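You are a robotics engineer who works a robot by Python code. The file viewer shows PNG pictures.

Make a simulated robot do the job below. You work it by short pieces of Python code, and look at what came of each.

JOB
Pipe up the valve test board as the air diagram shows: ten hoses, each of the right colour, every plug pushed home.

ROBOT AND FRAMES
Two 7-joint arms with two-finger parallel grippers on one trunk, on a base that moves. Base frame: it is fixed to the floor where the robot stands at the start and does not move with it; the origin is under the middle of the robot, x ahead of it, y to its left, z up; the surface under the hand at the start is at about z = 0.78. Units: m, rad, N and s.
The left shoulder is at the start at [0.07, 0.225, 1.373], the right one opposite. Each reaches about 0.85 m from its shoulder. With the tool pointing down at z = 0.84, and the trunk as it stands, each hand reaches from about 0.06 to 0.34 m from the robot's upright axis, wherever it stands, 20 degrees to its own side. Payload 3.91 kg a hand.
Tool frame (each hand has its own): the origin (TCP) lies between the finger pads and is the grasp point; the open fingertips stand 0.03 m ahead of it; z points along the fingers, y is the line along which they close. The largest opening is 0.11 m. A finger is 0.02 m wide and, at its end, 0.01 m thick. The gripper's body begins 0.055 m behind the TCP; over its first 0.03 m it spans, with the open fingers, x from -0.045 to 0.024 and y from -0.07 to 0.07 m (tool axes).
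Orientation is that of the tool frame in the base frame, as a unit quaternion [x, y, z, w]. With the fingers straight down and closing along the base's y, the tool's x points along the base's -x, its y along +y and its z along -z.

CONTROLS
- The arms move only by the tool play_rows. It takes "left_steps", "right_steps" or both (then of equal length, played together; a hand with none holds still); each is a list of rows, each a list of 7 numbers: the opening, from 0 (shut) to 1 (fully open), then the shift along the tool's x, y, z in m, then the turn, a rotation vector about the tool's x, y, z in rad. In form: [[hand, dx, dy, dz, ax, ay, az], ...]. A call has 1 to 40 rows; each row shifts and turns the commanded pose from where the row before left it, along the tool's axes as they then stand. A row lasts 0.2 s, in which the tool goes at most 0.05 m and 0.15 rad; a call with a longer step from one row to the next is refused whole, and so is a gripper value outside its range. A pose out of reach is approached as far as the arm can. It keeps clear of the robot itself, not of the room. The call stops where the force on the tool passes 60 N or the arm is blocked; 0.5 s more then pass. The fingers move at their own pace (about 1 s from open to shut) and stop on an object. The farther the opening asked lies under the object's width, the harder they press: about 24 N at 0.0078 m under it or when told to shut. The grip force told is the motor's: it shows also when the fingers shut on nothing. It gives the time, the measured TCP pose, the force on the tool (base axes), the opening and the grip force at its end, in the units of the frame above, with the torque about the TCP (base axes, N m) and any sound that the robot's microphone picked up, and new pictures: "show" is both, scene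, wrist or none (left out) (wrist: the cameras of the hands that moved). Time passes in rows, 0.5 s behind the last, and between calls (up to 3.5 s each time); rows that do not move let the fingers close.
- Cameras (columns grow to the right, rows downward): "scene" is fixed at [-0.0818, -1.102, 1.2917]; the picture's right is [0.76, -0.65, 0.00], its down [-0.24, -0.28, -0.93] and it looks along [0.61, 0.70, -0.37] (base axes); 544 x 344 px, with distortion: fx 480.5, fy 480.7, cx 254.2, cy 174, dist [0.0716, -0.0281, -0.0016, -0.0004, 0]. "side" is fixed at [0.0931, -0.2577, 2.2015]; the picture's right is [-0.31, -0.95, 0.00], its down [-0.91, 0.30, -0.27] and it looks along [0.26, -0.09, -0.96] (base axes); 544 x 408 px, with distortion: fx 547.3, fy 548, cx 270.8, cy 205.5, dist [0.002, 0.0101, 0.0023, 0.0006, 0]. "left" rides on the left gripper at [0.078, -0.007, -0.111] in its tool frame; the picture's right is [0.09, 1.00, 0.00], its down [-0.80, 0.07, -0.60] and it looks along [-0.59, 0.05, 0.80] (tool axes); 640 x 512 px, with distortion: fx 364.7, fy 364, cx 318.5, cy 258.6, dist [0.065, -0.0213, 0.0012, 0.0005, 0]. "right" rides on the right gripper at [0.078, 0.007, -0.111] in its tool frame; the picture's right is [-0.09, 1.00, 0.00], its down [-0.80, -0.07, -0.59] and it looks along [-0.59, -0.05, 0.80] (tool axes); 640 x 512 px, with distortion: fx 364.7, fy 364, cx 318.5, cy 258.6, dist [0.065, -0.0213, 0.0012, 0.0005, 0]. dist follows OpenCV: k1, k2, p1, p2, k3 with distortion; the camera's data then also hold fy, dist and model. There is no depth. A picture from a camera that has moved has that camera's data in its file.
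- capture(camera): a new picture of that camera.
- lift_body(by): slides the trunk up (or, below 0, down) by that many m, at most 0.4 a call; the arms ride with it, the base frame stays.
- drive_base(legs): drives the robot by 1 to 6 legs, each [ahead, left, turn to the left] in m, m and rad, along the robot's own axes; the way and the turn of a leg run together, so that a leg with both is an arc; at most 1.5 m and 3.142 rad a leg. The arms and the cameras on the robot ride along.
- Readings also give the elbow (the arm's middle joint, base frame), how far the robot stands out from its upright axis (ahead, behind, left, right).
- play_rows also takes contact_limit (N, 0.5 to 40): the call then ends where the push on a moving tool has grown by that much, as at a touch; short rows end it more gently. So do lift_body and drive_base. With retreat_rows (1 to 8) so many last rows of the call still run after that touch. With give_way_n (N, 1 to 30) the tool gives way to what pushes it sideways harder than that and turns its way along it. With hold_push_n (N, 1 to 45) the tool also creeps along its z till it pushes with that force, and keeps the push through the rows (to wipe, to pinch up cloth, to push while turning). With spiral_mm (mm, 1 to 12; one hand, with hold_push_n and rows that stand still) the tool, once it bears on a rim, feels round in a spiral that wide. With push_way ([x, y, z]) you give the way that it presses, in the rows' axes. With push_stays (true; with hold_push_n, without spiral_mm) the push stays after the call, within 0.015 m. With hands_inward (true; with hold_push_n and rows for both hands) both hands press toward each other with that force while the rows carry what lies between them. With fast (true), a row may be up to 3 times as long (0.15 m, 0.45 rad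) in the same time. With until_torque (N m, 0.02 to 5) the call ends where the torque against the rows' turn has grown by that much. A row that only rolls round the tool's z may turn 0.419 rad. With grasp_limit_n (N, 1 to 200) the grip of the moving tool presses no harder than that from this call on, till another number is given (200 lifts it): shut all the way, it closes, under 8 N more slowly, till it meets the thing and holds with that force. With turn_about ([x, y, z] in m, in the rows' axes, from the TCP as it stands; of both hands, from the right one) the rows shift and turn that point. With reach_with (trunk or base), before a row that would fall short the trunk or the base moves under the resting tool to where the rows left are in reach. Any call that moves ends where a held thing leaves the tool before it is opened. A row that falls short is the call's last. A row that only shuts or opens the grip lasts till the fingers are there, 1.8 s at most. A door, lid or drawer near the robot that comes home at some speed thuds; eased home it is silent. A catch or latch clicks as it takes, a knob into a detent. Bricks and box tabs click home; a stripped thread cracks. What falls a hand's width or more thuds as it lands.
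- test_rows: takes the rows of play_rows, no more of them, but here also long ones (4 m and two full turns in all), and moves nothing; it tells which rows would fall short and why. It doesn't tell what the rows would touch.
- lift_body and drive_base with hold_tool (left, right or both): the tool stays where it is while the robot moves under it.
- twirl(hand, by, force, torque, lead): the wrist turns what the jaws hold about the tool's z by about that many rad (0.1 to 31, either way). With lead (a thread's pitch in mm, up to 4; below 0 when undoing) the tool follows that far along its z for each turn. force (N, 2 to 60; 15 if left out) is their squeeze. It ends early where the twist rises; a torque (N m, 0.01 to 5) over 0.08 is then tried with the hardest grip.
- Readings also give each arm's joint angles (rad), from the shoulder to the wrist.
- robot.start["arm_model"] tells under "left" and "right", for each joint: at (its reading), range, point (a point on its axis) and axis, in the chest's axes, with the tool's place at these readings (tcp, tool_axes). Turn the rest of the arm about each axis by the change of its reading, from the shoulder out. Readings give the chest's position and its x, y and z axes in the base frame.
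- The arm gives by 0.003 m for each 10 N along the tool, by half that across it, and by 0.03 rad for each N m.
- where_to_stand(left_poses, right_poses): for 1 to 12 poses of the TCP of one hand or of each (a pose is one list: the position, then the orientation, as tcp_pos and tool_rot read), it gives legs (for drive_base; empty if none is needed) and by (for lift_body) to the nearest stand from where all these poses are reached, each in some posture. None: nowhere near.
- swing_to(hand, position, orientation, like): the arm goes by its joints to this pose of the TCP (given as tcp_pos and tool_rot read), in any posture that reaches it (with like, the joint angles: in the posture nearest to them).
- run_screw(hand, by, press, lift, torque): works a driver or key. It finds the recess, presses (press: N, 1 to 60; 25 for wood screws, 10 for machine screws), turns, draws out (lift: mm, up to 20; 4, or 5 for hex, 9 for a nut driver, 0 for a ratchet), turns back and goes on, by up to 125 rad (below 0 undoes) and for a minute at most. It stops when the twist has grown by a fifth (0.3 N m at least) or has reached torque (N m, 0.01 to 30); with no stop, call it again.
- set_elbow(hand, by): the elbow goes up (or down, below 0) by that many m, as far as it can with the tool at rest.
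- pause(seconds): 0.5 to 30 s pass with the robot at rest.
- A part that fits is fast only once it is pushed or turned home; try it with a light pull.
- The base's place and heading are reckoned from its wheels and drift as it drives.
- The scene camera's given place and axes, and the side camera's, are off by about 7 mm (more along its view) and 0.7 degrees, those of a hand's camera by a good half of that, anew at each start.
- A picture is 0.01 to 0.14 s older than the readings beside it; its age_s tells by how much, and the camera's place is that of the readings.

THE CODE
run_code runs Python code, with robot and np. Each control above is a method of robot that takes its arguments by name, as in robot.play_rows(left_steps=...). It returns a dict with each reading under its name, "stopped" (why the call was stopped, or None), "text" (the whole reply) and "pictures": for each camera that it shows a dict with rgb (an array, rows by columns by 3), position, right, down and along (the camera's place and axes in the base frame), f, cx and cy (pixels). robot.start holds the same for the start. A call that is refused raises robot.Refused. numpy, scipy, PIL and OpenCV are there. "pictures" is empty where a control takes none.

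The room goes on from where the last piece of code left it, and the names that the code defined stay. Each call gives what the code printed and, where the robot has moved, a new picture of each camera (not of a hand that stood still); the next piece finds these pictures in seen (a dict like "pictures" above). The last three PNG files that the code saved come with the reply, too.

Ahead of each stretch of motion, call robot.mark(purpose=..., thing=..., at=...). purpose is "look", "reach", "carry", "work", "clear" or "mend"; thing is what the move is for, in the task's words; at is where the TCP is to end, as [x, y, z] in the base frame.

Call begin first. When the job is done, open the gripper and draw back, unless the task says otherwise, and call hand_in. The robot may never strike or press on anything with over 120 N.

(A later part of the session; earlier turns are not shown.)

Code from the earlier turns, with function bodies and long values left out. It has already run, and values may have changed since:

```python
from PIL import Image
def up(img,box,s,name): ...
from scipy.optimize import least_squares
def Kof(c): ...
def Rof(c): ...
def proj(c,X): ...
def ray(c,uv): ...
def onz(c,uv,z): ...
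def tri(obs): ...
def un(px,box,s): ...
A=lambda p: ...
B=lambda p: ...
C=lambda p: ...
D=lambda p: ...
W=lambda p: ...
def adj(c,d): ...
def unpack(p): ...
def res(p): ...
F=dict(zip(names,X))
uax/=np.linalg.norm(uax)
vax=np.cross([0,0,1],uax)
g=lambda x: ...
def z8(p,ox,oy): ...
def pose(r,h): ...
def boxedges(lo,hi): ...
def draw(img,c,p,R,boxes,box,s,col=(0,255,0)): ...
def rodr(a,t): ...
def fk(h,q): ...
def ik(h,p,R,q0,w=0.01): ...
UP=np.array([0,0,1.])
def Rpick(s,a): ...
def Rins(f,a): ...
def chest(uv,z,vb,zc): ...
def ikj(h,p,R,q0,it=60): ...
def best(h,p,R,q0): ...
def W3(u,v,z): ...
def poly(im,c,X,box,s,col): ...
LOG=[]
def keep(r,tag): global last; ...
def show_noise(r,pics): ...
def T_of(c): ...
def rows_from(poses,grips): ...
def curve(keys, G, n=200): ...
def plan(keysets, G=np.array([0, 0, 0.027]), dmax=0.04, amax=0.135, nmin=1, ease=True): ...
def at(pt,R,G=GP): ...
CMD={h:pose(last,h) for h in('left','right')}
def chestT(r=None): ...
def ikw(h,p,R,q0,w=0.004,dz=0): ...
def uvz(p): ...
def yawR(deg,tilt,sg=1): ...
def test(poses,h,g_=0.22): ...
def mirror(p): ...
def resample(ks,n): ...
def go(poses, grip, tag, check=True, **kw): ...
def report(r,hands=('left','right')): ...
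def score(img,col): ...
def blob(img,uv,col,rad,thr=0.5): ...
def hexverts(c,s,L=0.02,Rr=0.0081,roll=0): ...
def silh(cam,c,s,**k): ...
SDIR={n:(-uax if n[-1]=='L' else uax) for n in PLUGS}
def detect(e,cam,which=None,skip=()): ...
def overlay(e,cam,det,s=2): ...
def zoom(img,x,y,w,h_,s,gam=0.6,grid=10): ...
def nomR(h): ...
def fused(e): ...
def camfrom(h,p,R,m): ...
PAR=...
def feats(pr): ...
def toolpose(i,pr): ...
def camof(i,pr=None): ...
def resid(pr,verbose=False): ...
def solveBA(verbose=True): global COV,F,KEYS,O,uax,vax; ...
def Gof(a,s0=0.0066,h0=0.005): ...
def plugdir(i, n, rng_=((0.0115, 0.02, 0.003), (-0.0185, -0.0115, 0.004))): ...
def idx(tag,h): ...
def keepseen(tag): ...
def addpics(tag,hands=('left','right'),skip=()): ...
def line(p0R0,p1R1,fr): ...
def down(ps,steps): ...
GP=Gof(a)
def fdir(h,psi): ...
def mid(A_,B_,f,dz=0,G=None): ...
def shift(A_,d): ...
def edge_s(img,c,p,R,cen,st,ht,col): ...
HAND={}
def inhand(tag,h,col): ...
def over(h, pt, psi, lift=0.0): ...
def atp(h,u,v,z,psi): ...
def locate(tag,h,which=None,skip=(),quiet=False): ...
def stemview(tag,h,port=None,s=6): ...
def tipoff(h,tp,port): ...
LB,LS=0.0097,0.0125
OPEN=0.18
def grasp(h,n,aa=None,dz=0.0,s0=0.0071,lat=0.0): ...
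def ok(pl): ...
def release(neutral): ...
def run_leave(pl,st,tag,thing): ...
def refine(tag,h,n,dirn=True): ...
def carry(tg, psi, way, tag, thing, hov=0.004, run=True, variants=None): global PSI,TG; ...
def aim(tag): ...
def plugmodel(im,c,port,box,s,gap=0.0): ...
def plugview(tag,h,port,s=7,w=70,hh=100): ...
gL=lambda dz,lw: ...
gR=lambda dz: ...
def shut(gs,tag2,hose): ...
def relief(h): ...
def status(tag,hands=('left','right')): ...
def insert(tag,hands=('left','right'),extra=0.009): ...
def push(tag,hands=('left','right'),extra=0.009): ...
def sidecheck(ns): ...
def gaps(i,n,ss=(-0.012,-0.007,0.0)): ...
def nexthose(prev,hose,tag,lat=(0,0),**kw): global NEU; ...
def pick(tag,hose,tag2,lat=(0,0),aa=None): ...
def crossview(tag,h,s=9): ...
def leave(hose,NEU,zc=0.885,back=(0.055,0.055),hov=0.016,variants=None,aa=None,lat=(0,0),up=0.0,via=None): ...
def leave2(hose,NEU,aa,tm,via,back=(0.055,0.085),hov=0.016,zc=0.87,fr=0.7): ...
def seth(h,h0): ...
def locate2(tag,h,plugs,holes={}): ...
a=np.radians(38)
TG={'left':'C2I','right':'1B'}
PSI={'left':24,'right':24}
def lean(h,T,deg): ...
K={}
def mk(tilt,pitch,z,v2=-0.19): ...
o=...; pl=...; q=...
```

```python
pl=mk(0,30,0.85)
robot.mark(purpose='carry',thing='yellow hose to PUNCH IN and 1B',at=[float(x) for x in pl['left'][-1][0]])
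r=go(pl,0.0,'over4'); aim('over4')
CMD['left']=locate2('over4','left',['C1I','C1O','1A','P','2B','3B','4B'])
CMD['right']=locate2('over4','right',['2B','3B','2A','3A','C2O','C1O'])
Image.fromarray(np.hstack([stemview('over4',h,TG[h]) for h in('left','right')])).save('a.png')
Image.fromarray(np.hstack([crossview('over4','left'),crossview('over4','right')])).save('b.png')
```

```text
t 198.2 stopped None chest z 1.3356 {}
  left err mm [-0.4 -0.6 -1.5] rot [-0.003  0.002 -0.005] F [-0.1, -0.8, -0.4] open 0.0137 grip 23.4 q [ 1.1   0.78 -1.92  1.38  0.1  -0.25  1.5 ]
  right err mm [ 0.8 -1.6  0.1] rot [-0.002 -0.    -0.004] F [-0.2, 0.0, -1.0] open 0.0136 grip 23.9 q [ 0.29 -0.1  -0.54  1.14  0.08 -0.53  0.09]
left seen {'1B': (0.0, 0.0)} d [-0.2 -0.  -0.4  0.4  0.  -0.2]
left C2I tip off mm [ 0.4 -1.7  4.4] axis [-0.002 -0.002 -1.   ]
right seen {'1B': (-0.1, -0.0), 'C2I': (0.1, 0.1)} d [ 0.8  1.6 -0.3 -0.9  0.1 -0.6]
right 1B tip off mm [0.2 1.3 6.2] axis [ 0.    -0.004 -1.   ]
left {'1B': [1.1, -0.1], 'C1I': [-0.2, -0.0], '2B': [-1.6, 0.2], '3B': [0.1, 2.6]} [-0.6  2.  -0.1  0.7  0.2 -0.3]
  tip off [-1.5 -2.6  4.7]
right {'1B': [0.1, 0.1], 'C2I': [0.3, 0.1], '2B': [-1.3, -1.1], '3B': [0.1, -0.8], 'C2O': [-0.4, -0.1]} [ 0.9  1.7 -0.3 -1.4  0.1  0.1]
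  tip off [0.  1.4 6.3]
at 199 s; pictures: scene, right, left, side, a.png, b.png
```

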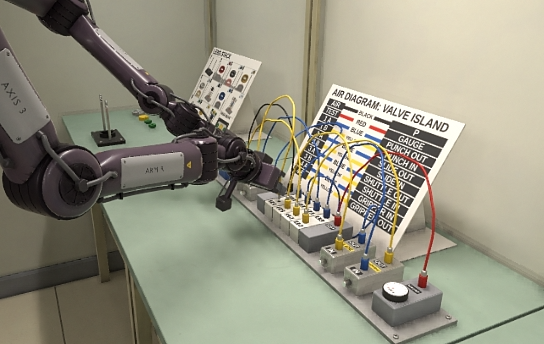

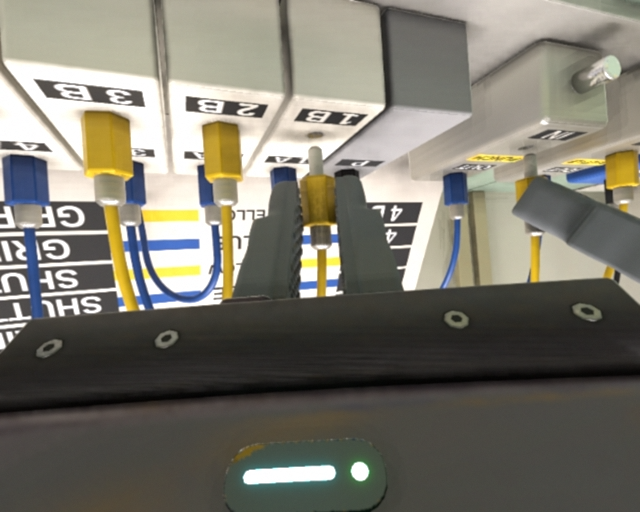

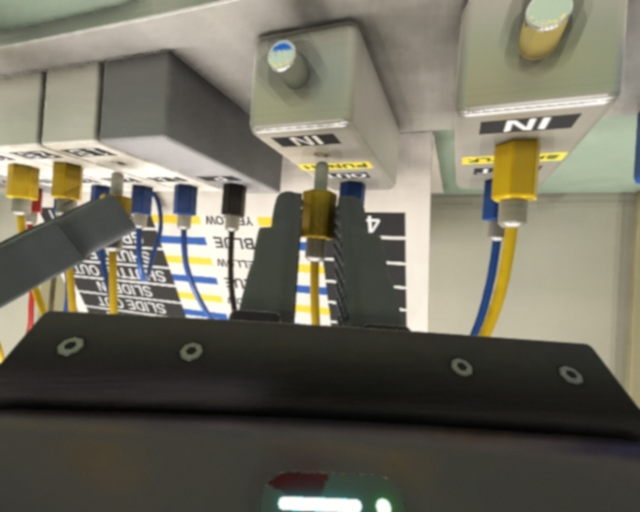

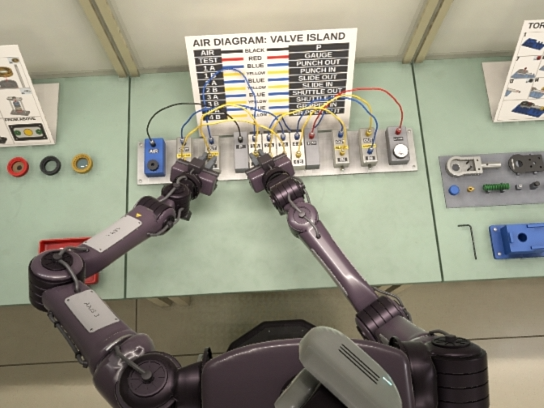

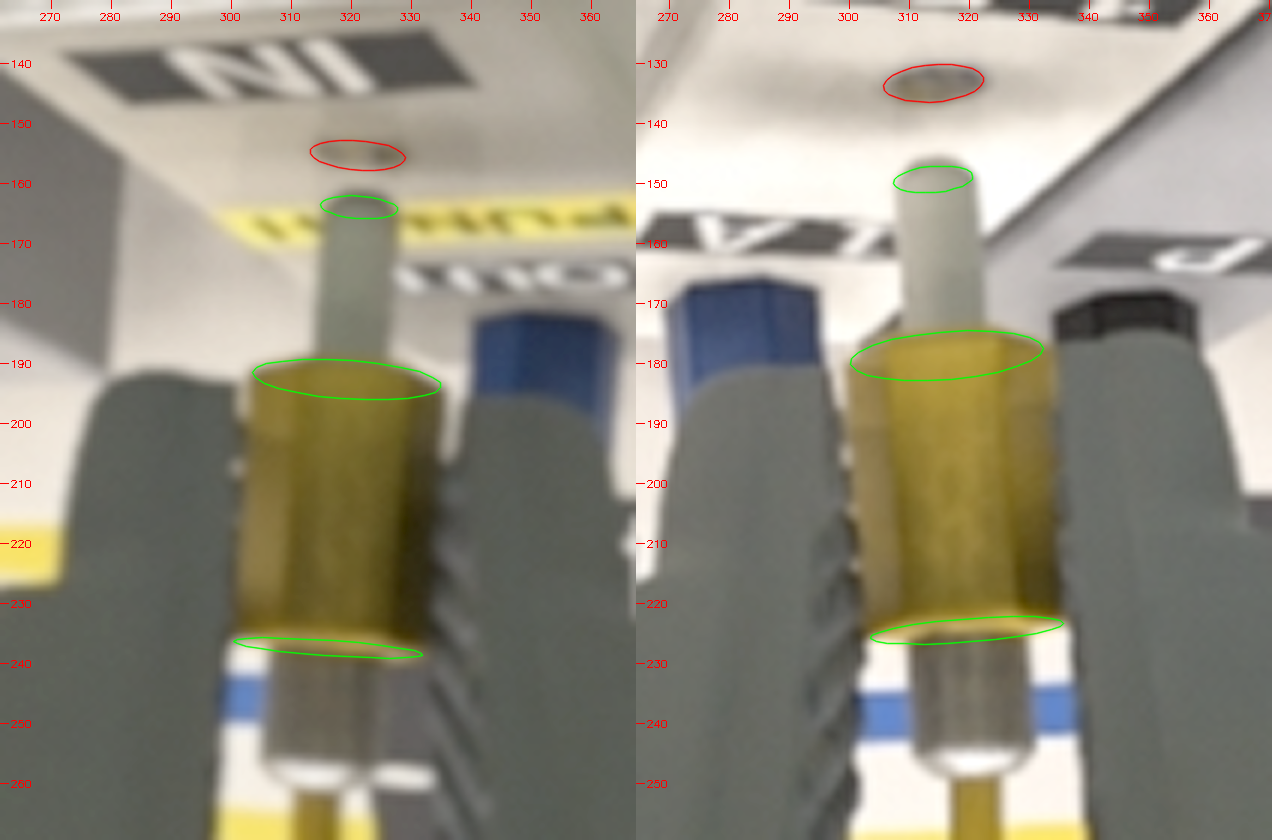

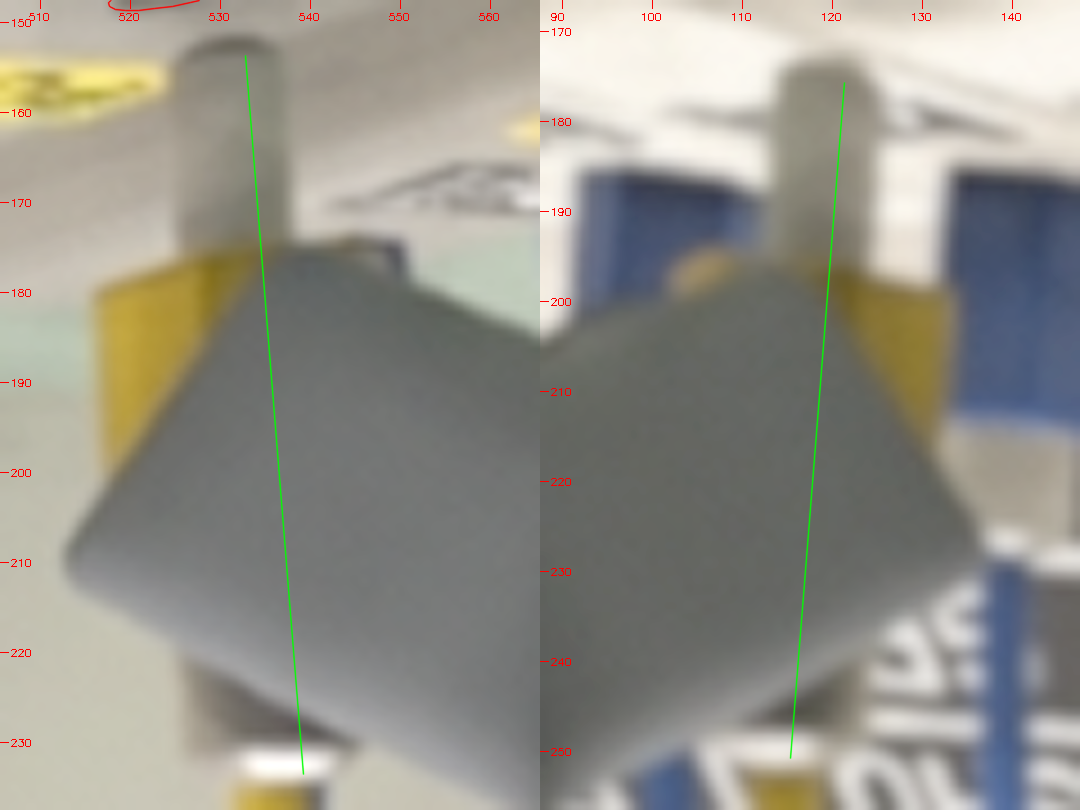

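```python
iL,iR=idx('over4','left'),idx('over4','right'); cL,cR=camof(iL),camof(iR)
def reloff(port,views):
    def f(d): return np.concatenate([(proj(c,F[port]+d)[0]-proj(c,F[port])[0]-(np.array(t)-np.array(hh)))*[1,0.5] for c,hh,t in views])
    s=least_squares(f,np.zeros(3),x_scale=0.001); return s.x,s.fun
dL=reloff('C2I',[(cL,(321.5,155.2),(321.4,163.6)),(cR,LOG[iR]['det']['C2I'],(530.9,153.2))])
dR=reloff('1B',[(cR,LOG[iR]['det']['1B'],(314.7,148.6)),(cL,LOG[iL]['det']['1B'],(119.5,175.0))])
for h,(d,res) in(('left',dL),('right',dR)):
    print(h,np.round([1000*d@uax,1000*d@vax,1000*d[2]],1),res.round(1),'model',tipoff(h,CMD[h],TG[h]).round(1))
print(LOG[iL]['det'],LOG[iR]['det'])
Image.fromarray(np.hstack([zoom(LOG[iL]['pic']['rgb'],95,150,55,45,11,gam=1.2,grid=5),zoom(LOG[iR]['pic']['rgb'],500,130,55,45,11,gam=1.0,grid=5)])).save('a.png')
```

```text
left [-1.  -1.8  4.2] [-0.  -0.1  0.   0.1] model [-1.5 -2.6  4.7]
right [ 0.4 -0.2  6.3] [ 0. -0.  0.  0.] model [0.  1.4 6.3]
{'1B': array([121.2232, 163.627 ])} {'1B': array([314.3649, 133.6651]), 'C2I': array([525.7091, 146.5076])}
at 199 s; pictures: a.png
```

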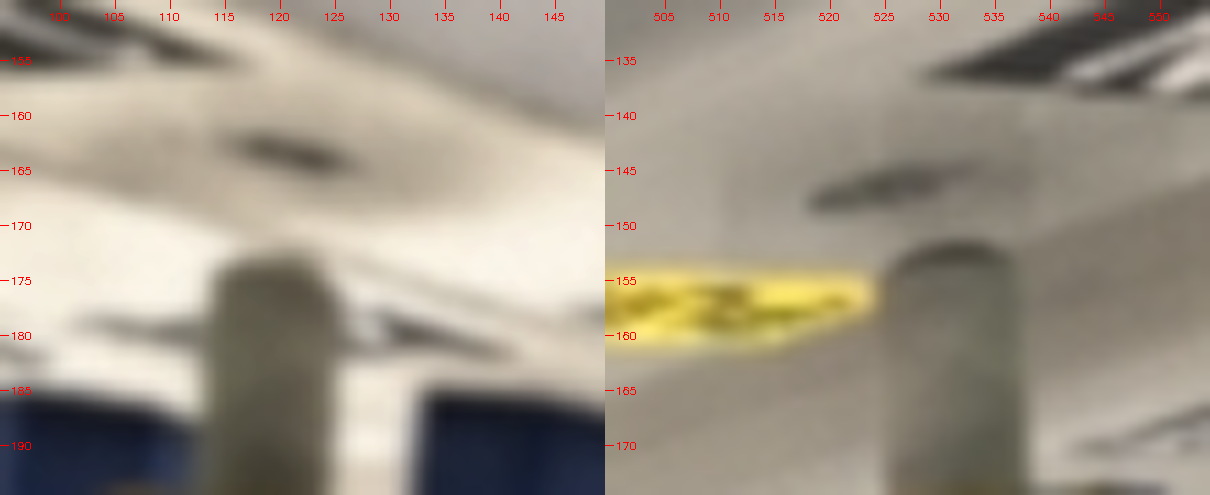

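```python
for h,(d,_) in(('left',dL),('right',dR)):
    p,R=CMD[h]; cen,st_=HAND[h]; m=p+R@(cen+st_*(LB+LS))-F[TG[h]]; CMD[h]=(p+0.85*(d-m),R); print(tipoff(h,CMD[h],TG[h]))
r=insert('ins4')
```

```text
[-1.0394 -1.9579  4.2812]
[0.3394 0.0425 6.3275]
t 200.8 stopped None chest z 1.3356 {}
  left err mm [ 0.2 -0.7  3. ] rot [-0.006  0.     0.005] F [-2.0, 0.6, 5.5] open 0.0137 grip 24.0 q [ 1.07  0.75 -1.91  1.34  0.11 -0.24  1.51]
  right err mm [2.  0.5 0.6] rot [-0.005 -0.003  0.002] F [-1.0, -0.6, 2.7] open 0.0136 grip 24.6 q [ 0.3  -0.11 -0.54  1.09  0.07 -0.49  0.09]
left C2I tip off mm [ 0.3 -0.4 -3.6] []
right 1B tip off mm [-0.4  1.6 -5.1] []
t 202.3 stopped None chest z 1.3365 {'heard': 'snap, snap'}
  left err mm [ 2.1 -1.6  8.6] rot [-0.011 -0.021  0.011] F [-1.3, 1.2, 12.2] open 0.0137 grip 23.8 q [ 1.04  0.73 -1.91  1.29  0.15 -0.23  1.49]
  right err mm [ 2.6 -0.9  8.9] rot [ 0.005 -0.024 -0.001] F [-2.4, -0.9, 14.1] open 0.0136 grip 24.0 q [ 0.31 -0.11 -0.54  1.04  0.07 -0.44  0.1 ]
left C2I tip off mm [  0.9   0.8 -11.7] []
right 1B tip off mm [  0.3   1.8 -12.3] []
at 202 s; pictures: scene, right, left, side, a.png
```

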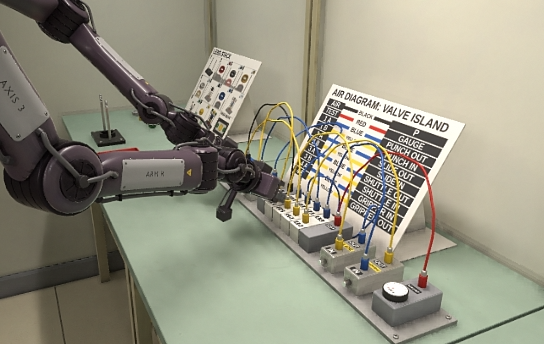

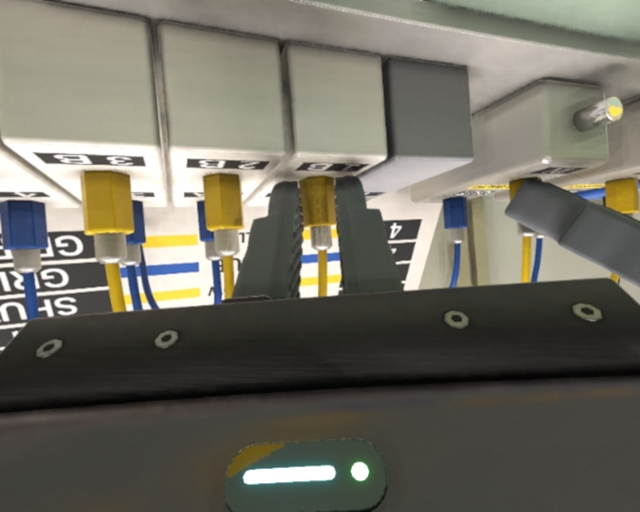

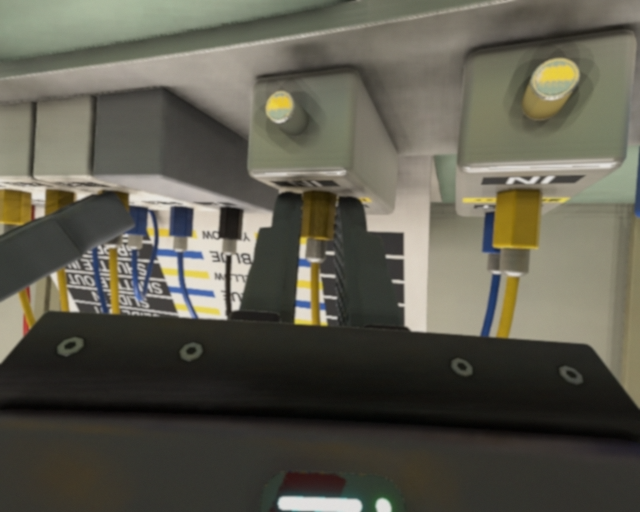

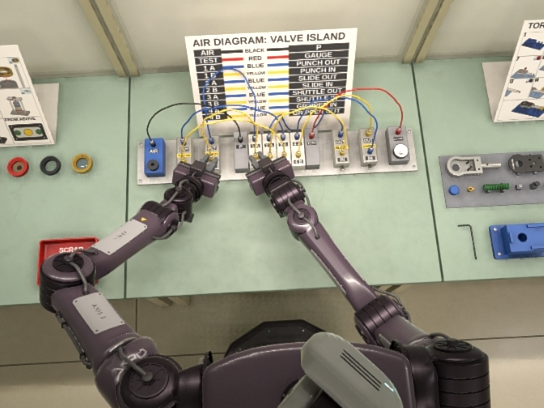

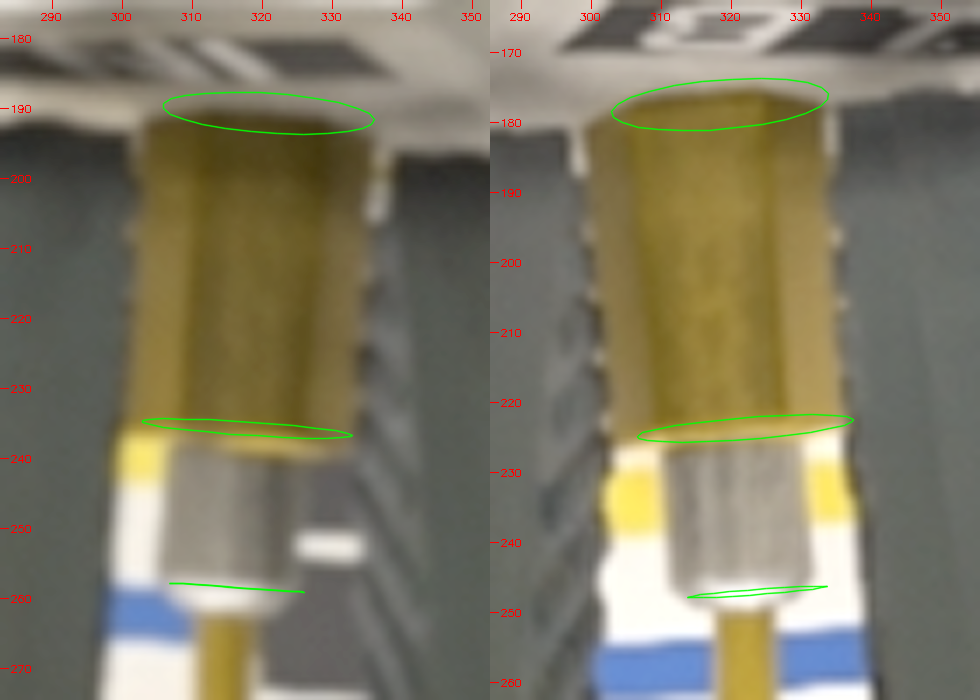

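```python
Li,Ri=LOG[idx('ins4','left')]['pic']['rgb'],LOG[idx('ins4','right')]['pic']['rgb']
Image.fromarray(np.hstack([zoom(Li,275,165,90,60,7,gam=0.8,grid=0),zoom(Li,475,165,90,60,7,gam=0.8,grid=0)])).save('a.png')
Image.fromarray(zoom(Ri,0,145,400,110,3,gam=0.8,grid=0)).save('b.png')
```

```text
at 202 s; pictures: a.png, b.png
```

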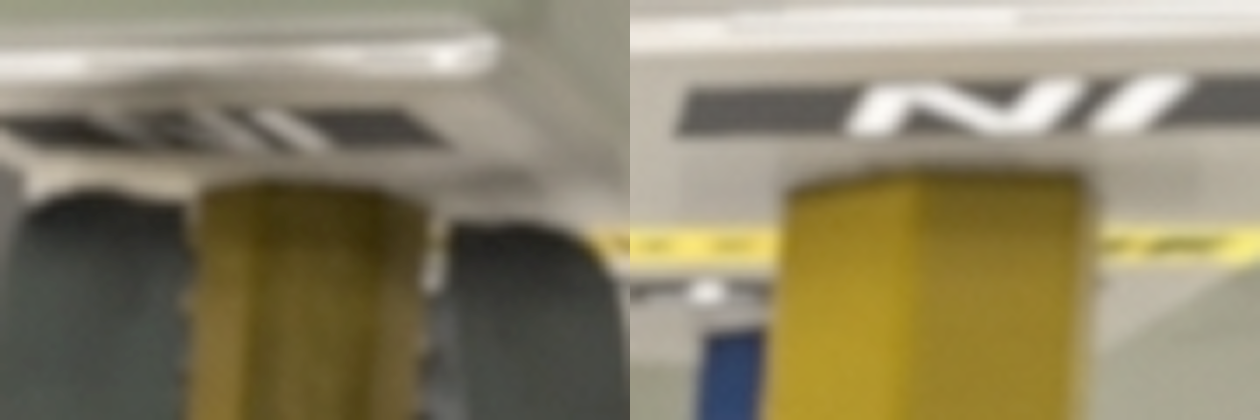

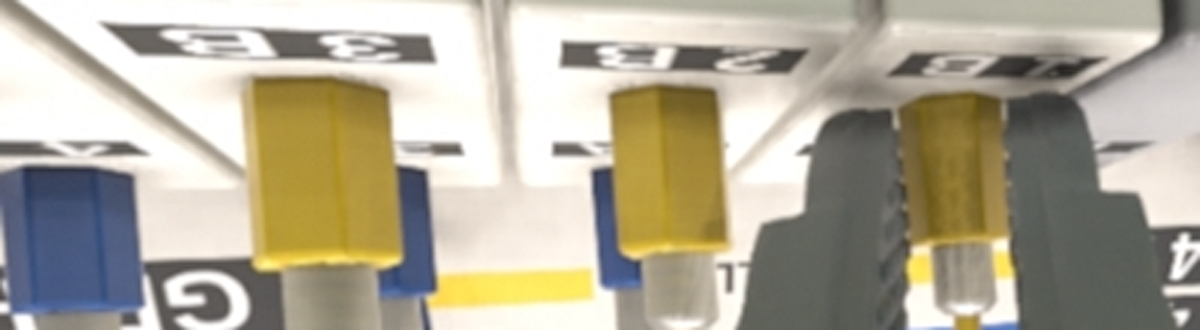

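```python
NEU={h:toolpose(idx('ins4',h),PAR) for h in CMD}
K={};st={}
for h,u_ in(('left',-0.27),('right',0.10)):
    st[h]=(NEU[h][0]-fdir(h,24)*0.0007,CMD[h][1]); k1=shift(st[h],-st[h][1][:,2]*0.07)
    K[h]=[st[h],k1,at(W3(u_,-0.23,0.94),Rins(fdir(h,12),np.radians(45)),GP)]
pl=plan(K,GP,dmax=0.03); ps={h:[CMD[h],st[h]]+pl[h] for h in pl}; n=len(ps['left'])-1
gr=[0.0,OPEN,OPEN,OPEN,OPEN,OPEN,OPEN]+[1.0]*(n-7); print(n,ok(ps))
print([np.round(uvz(p),3) for p,R in ps['right'][6:9]])
robot.mark(purpose='clear',thing='valve test board',at=[float(x) for x in ps['left'][-1][0]])
r=go(ps,gr,'clear')
```

```text
11 (True, 'every row is in reach')
[array([-0.002, -0.159,  0.918]), array([ 0.018, -0.182,  0.932]), array([ 0.041, -0.204,  0.943])]
t 205.4 stopped None chest z 1.3343 {}
  left err mm [ 0.6 -2.   2. ] rot [-0.005 -0.003  0.005] F [-0.4, 0.2, 0.8] open 0.11 grip 0.1 q [ 1.17  1.46 -1.96  2.17  0.01 -0.56  1.46]
  right err mm [-0.1 -2.3 -1.2] rot [-0.004 -0.001  0.001] F [-0.6, -0.2, -0.2] open 0.1101 grip 0.1 q [-0.32  0.28 -0.48  2.15  0.31 -0.96  0.05]
at 205 s; pictures: scene, right, left, side
```

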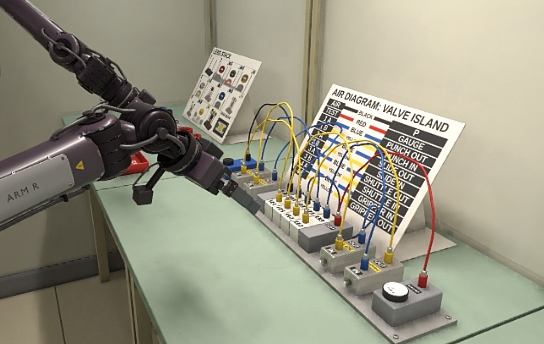

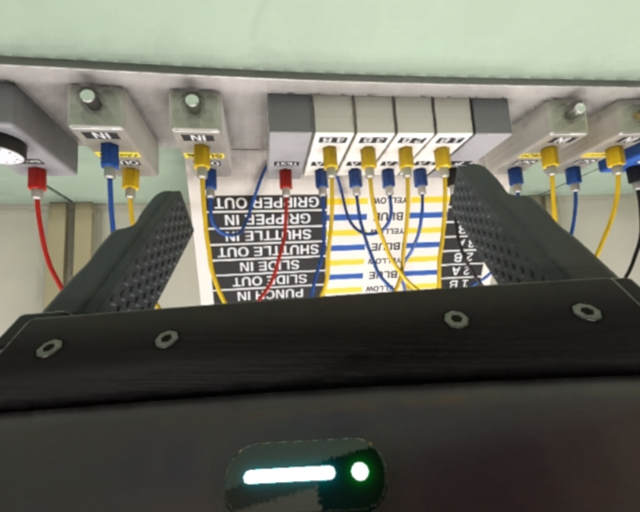

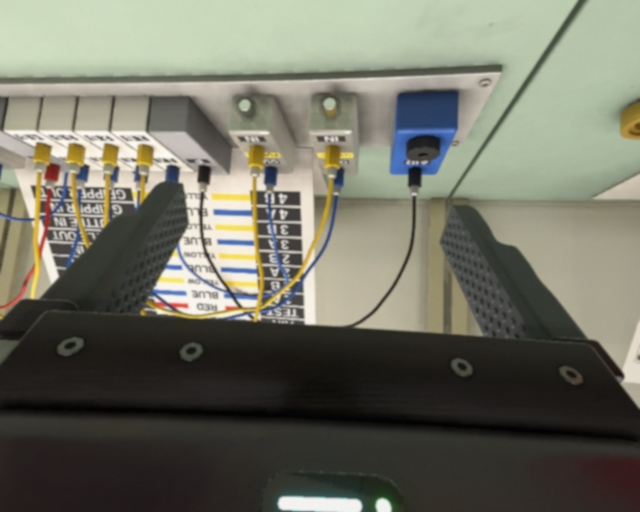

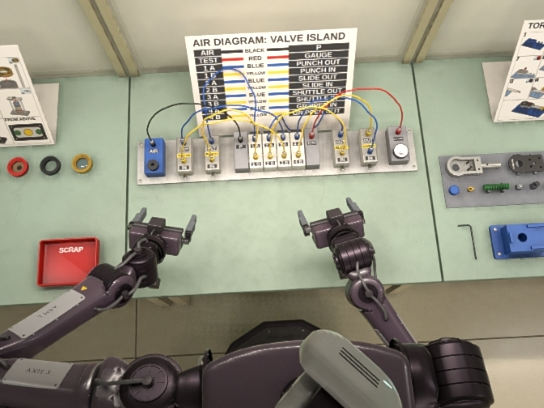

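```python
from PIL import Image
import numpy as np
for cam in ["side","left","right"]:
    r = robot.capture(camera=cam)
    p = r["pictures"][cam]
    im = Image.fromarray(np.asarray(p["rgb"]).astype(np.uint8))
    im = im.resize((im.width*2, im.height*2), Image.LANCZOS)
    im.save(f"final_{cam}.png")
print(r["text"][:1500])
```

```text
taken
at 205 s; pictures: final_side.png, final_left.png, final_right.png
```

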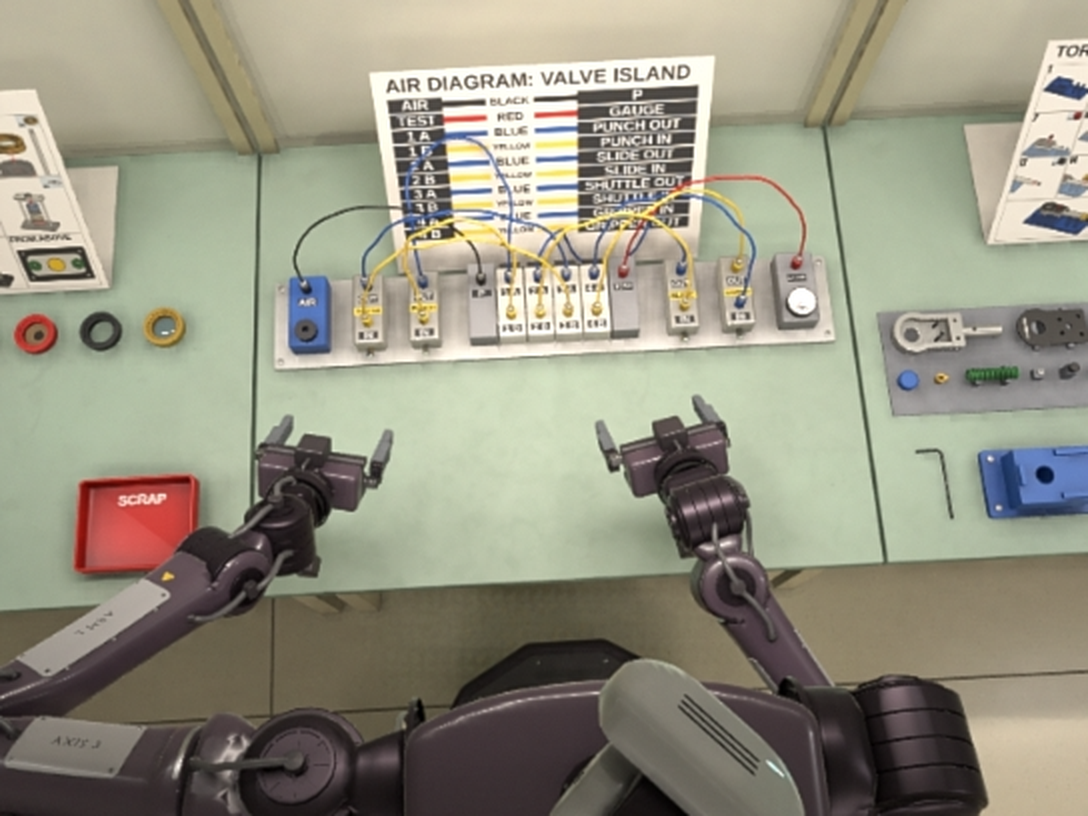

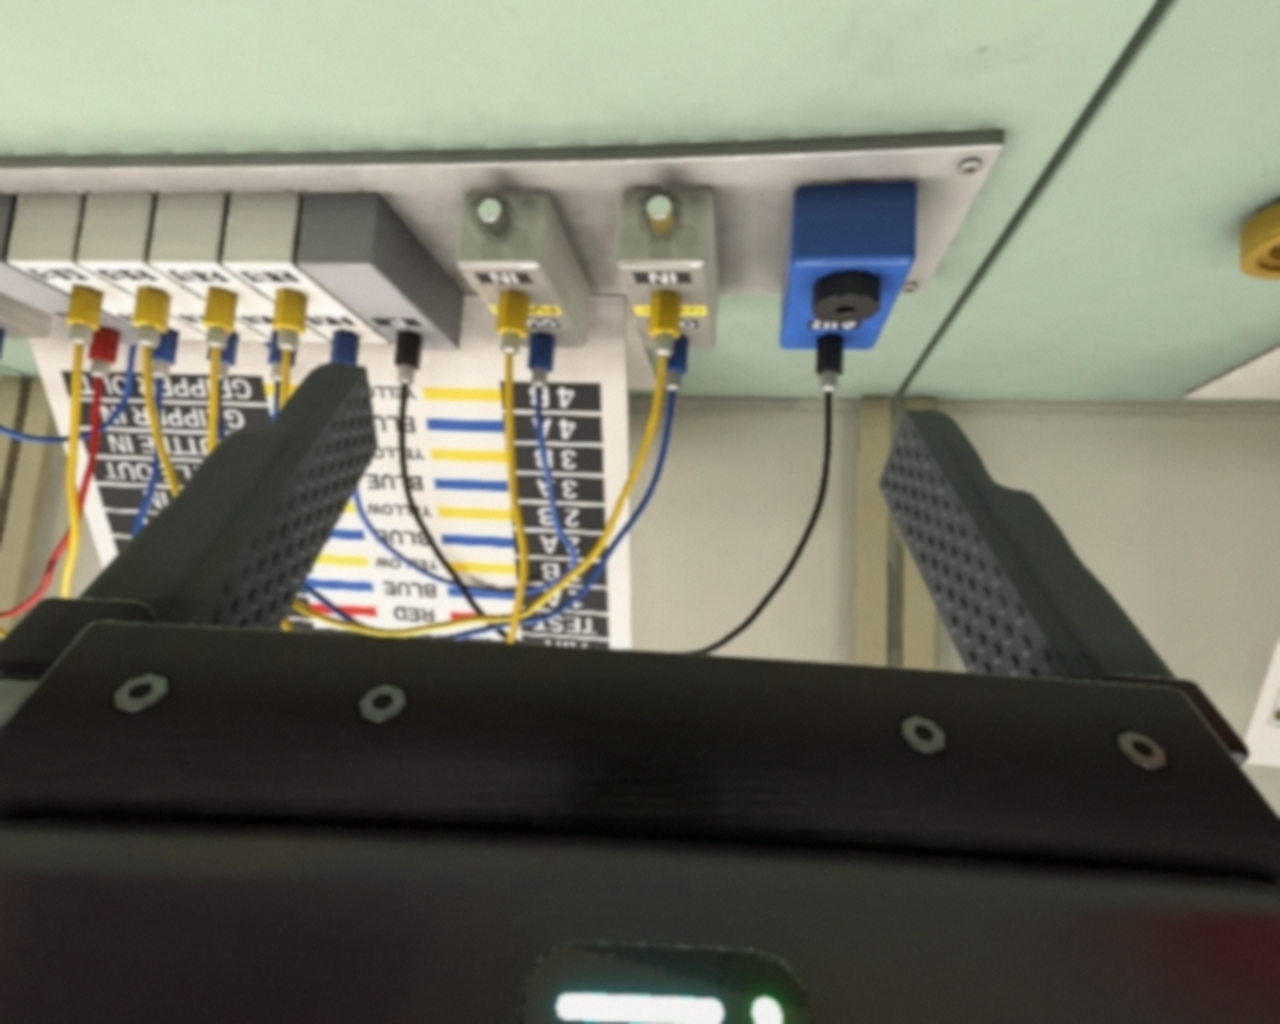

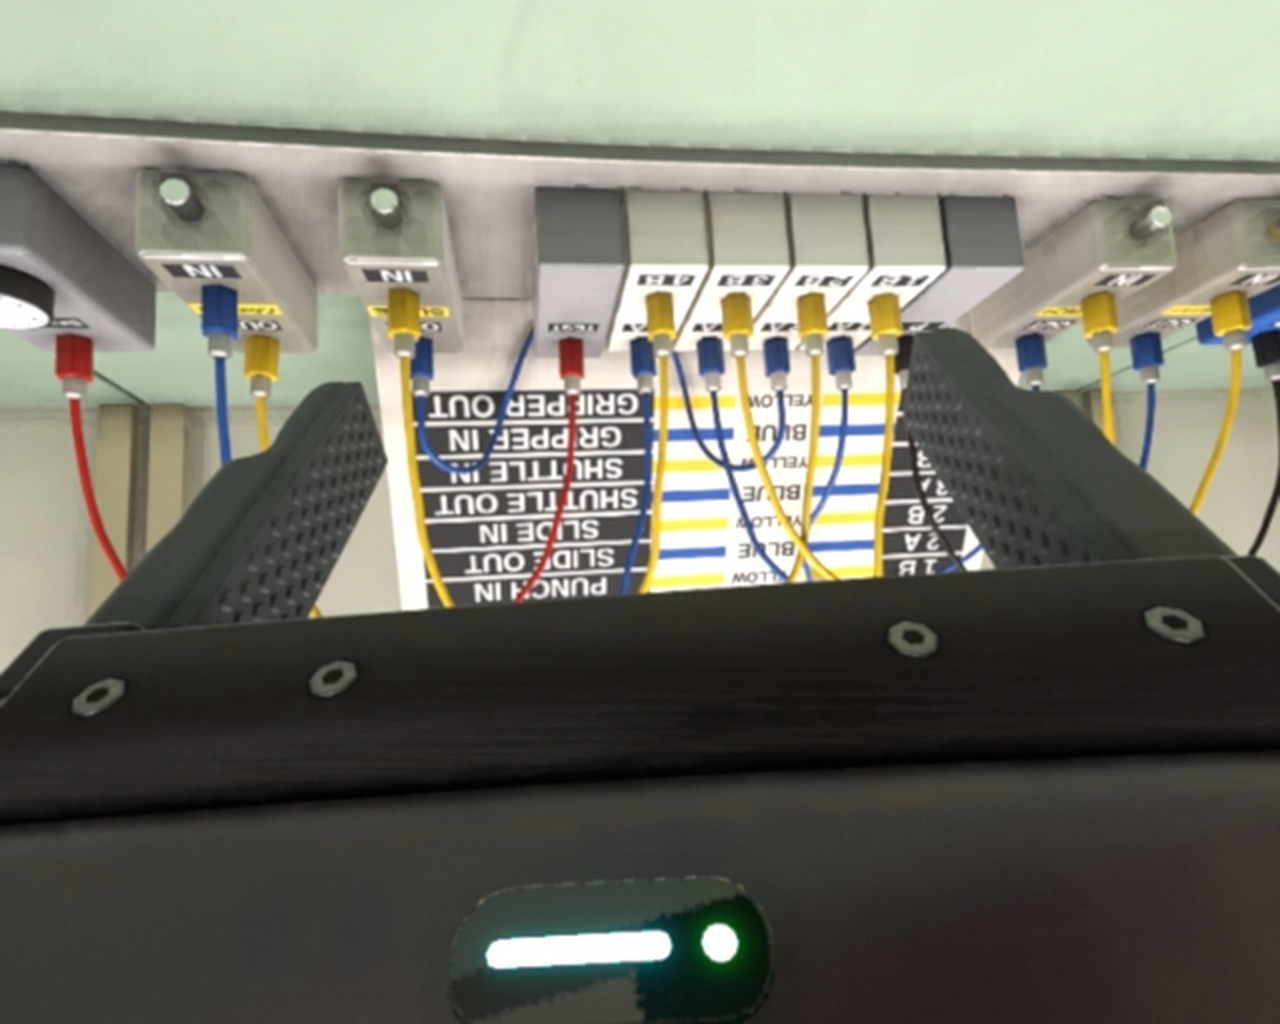

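Request:
hand_in()

```text
Handed in.
```

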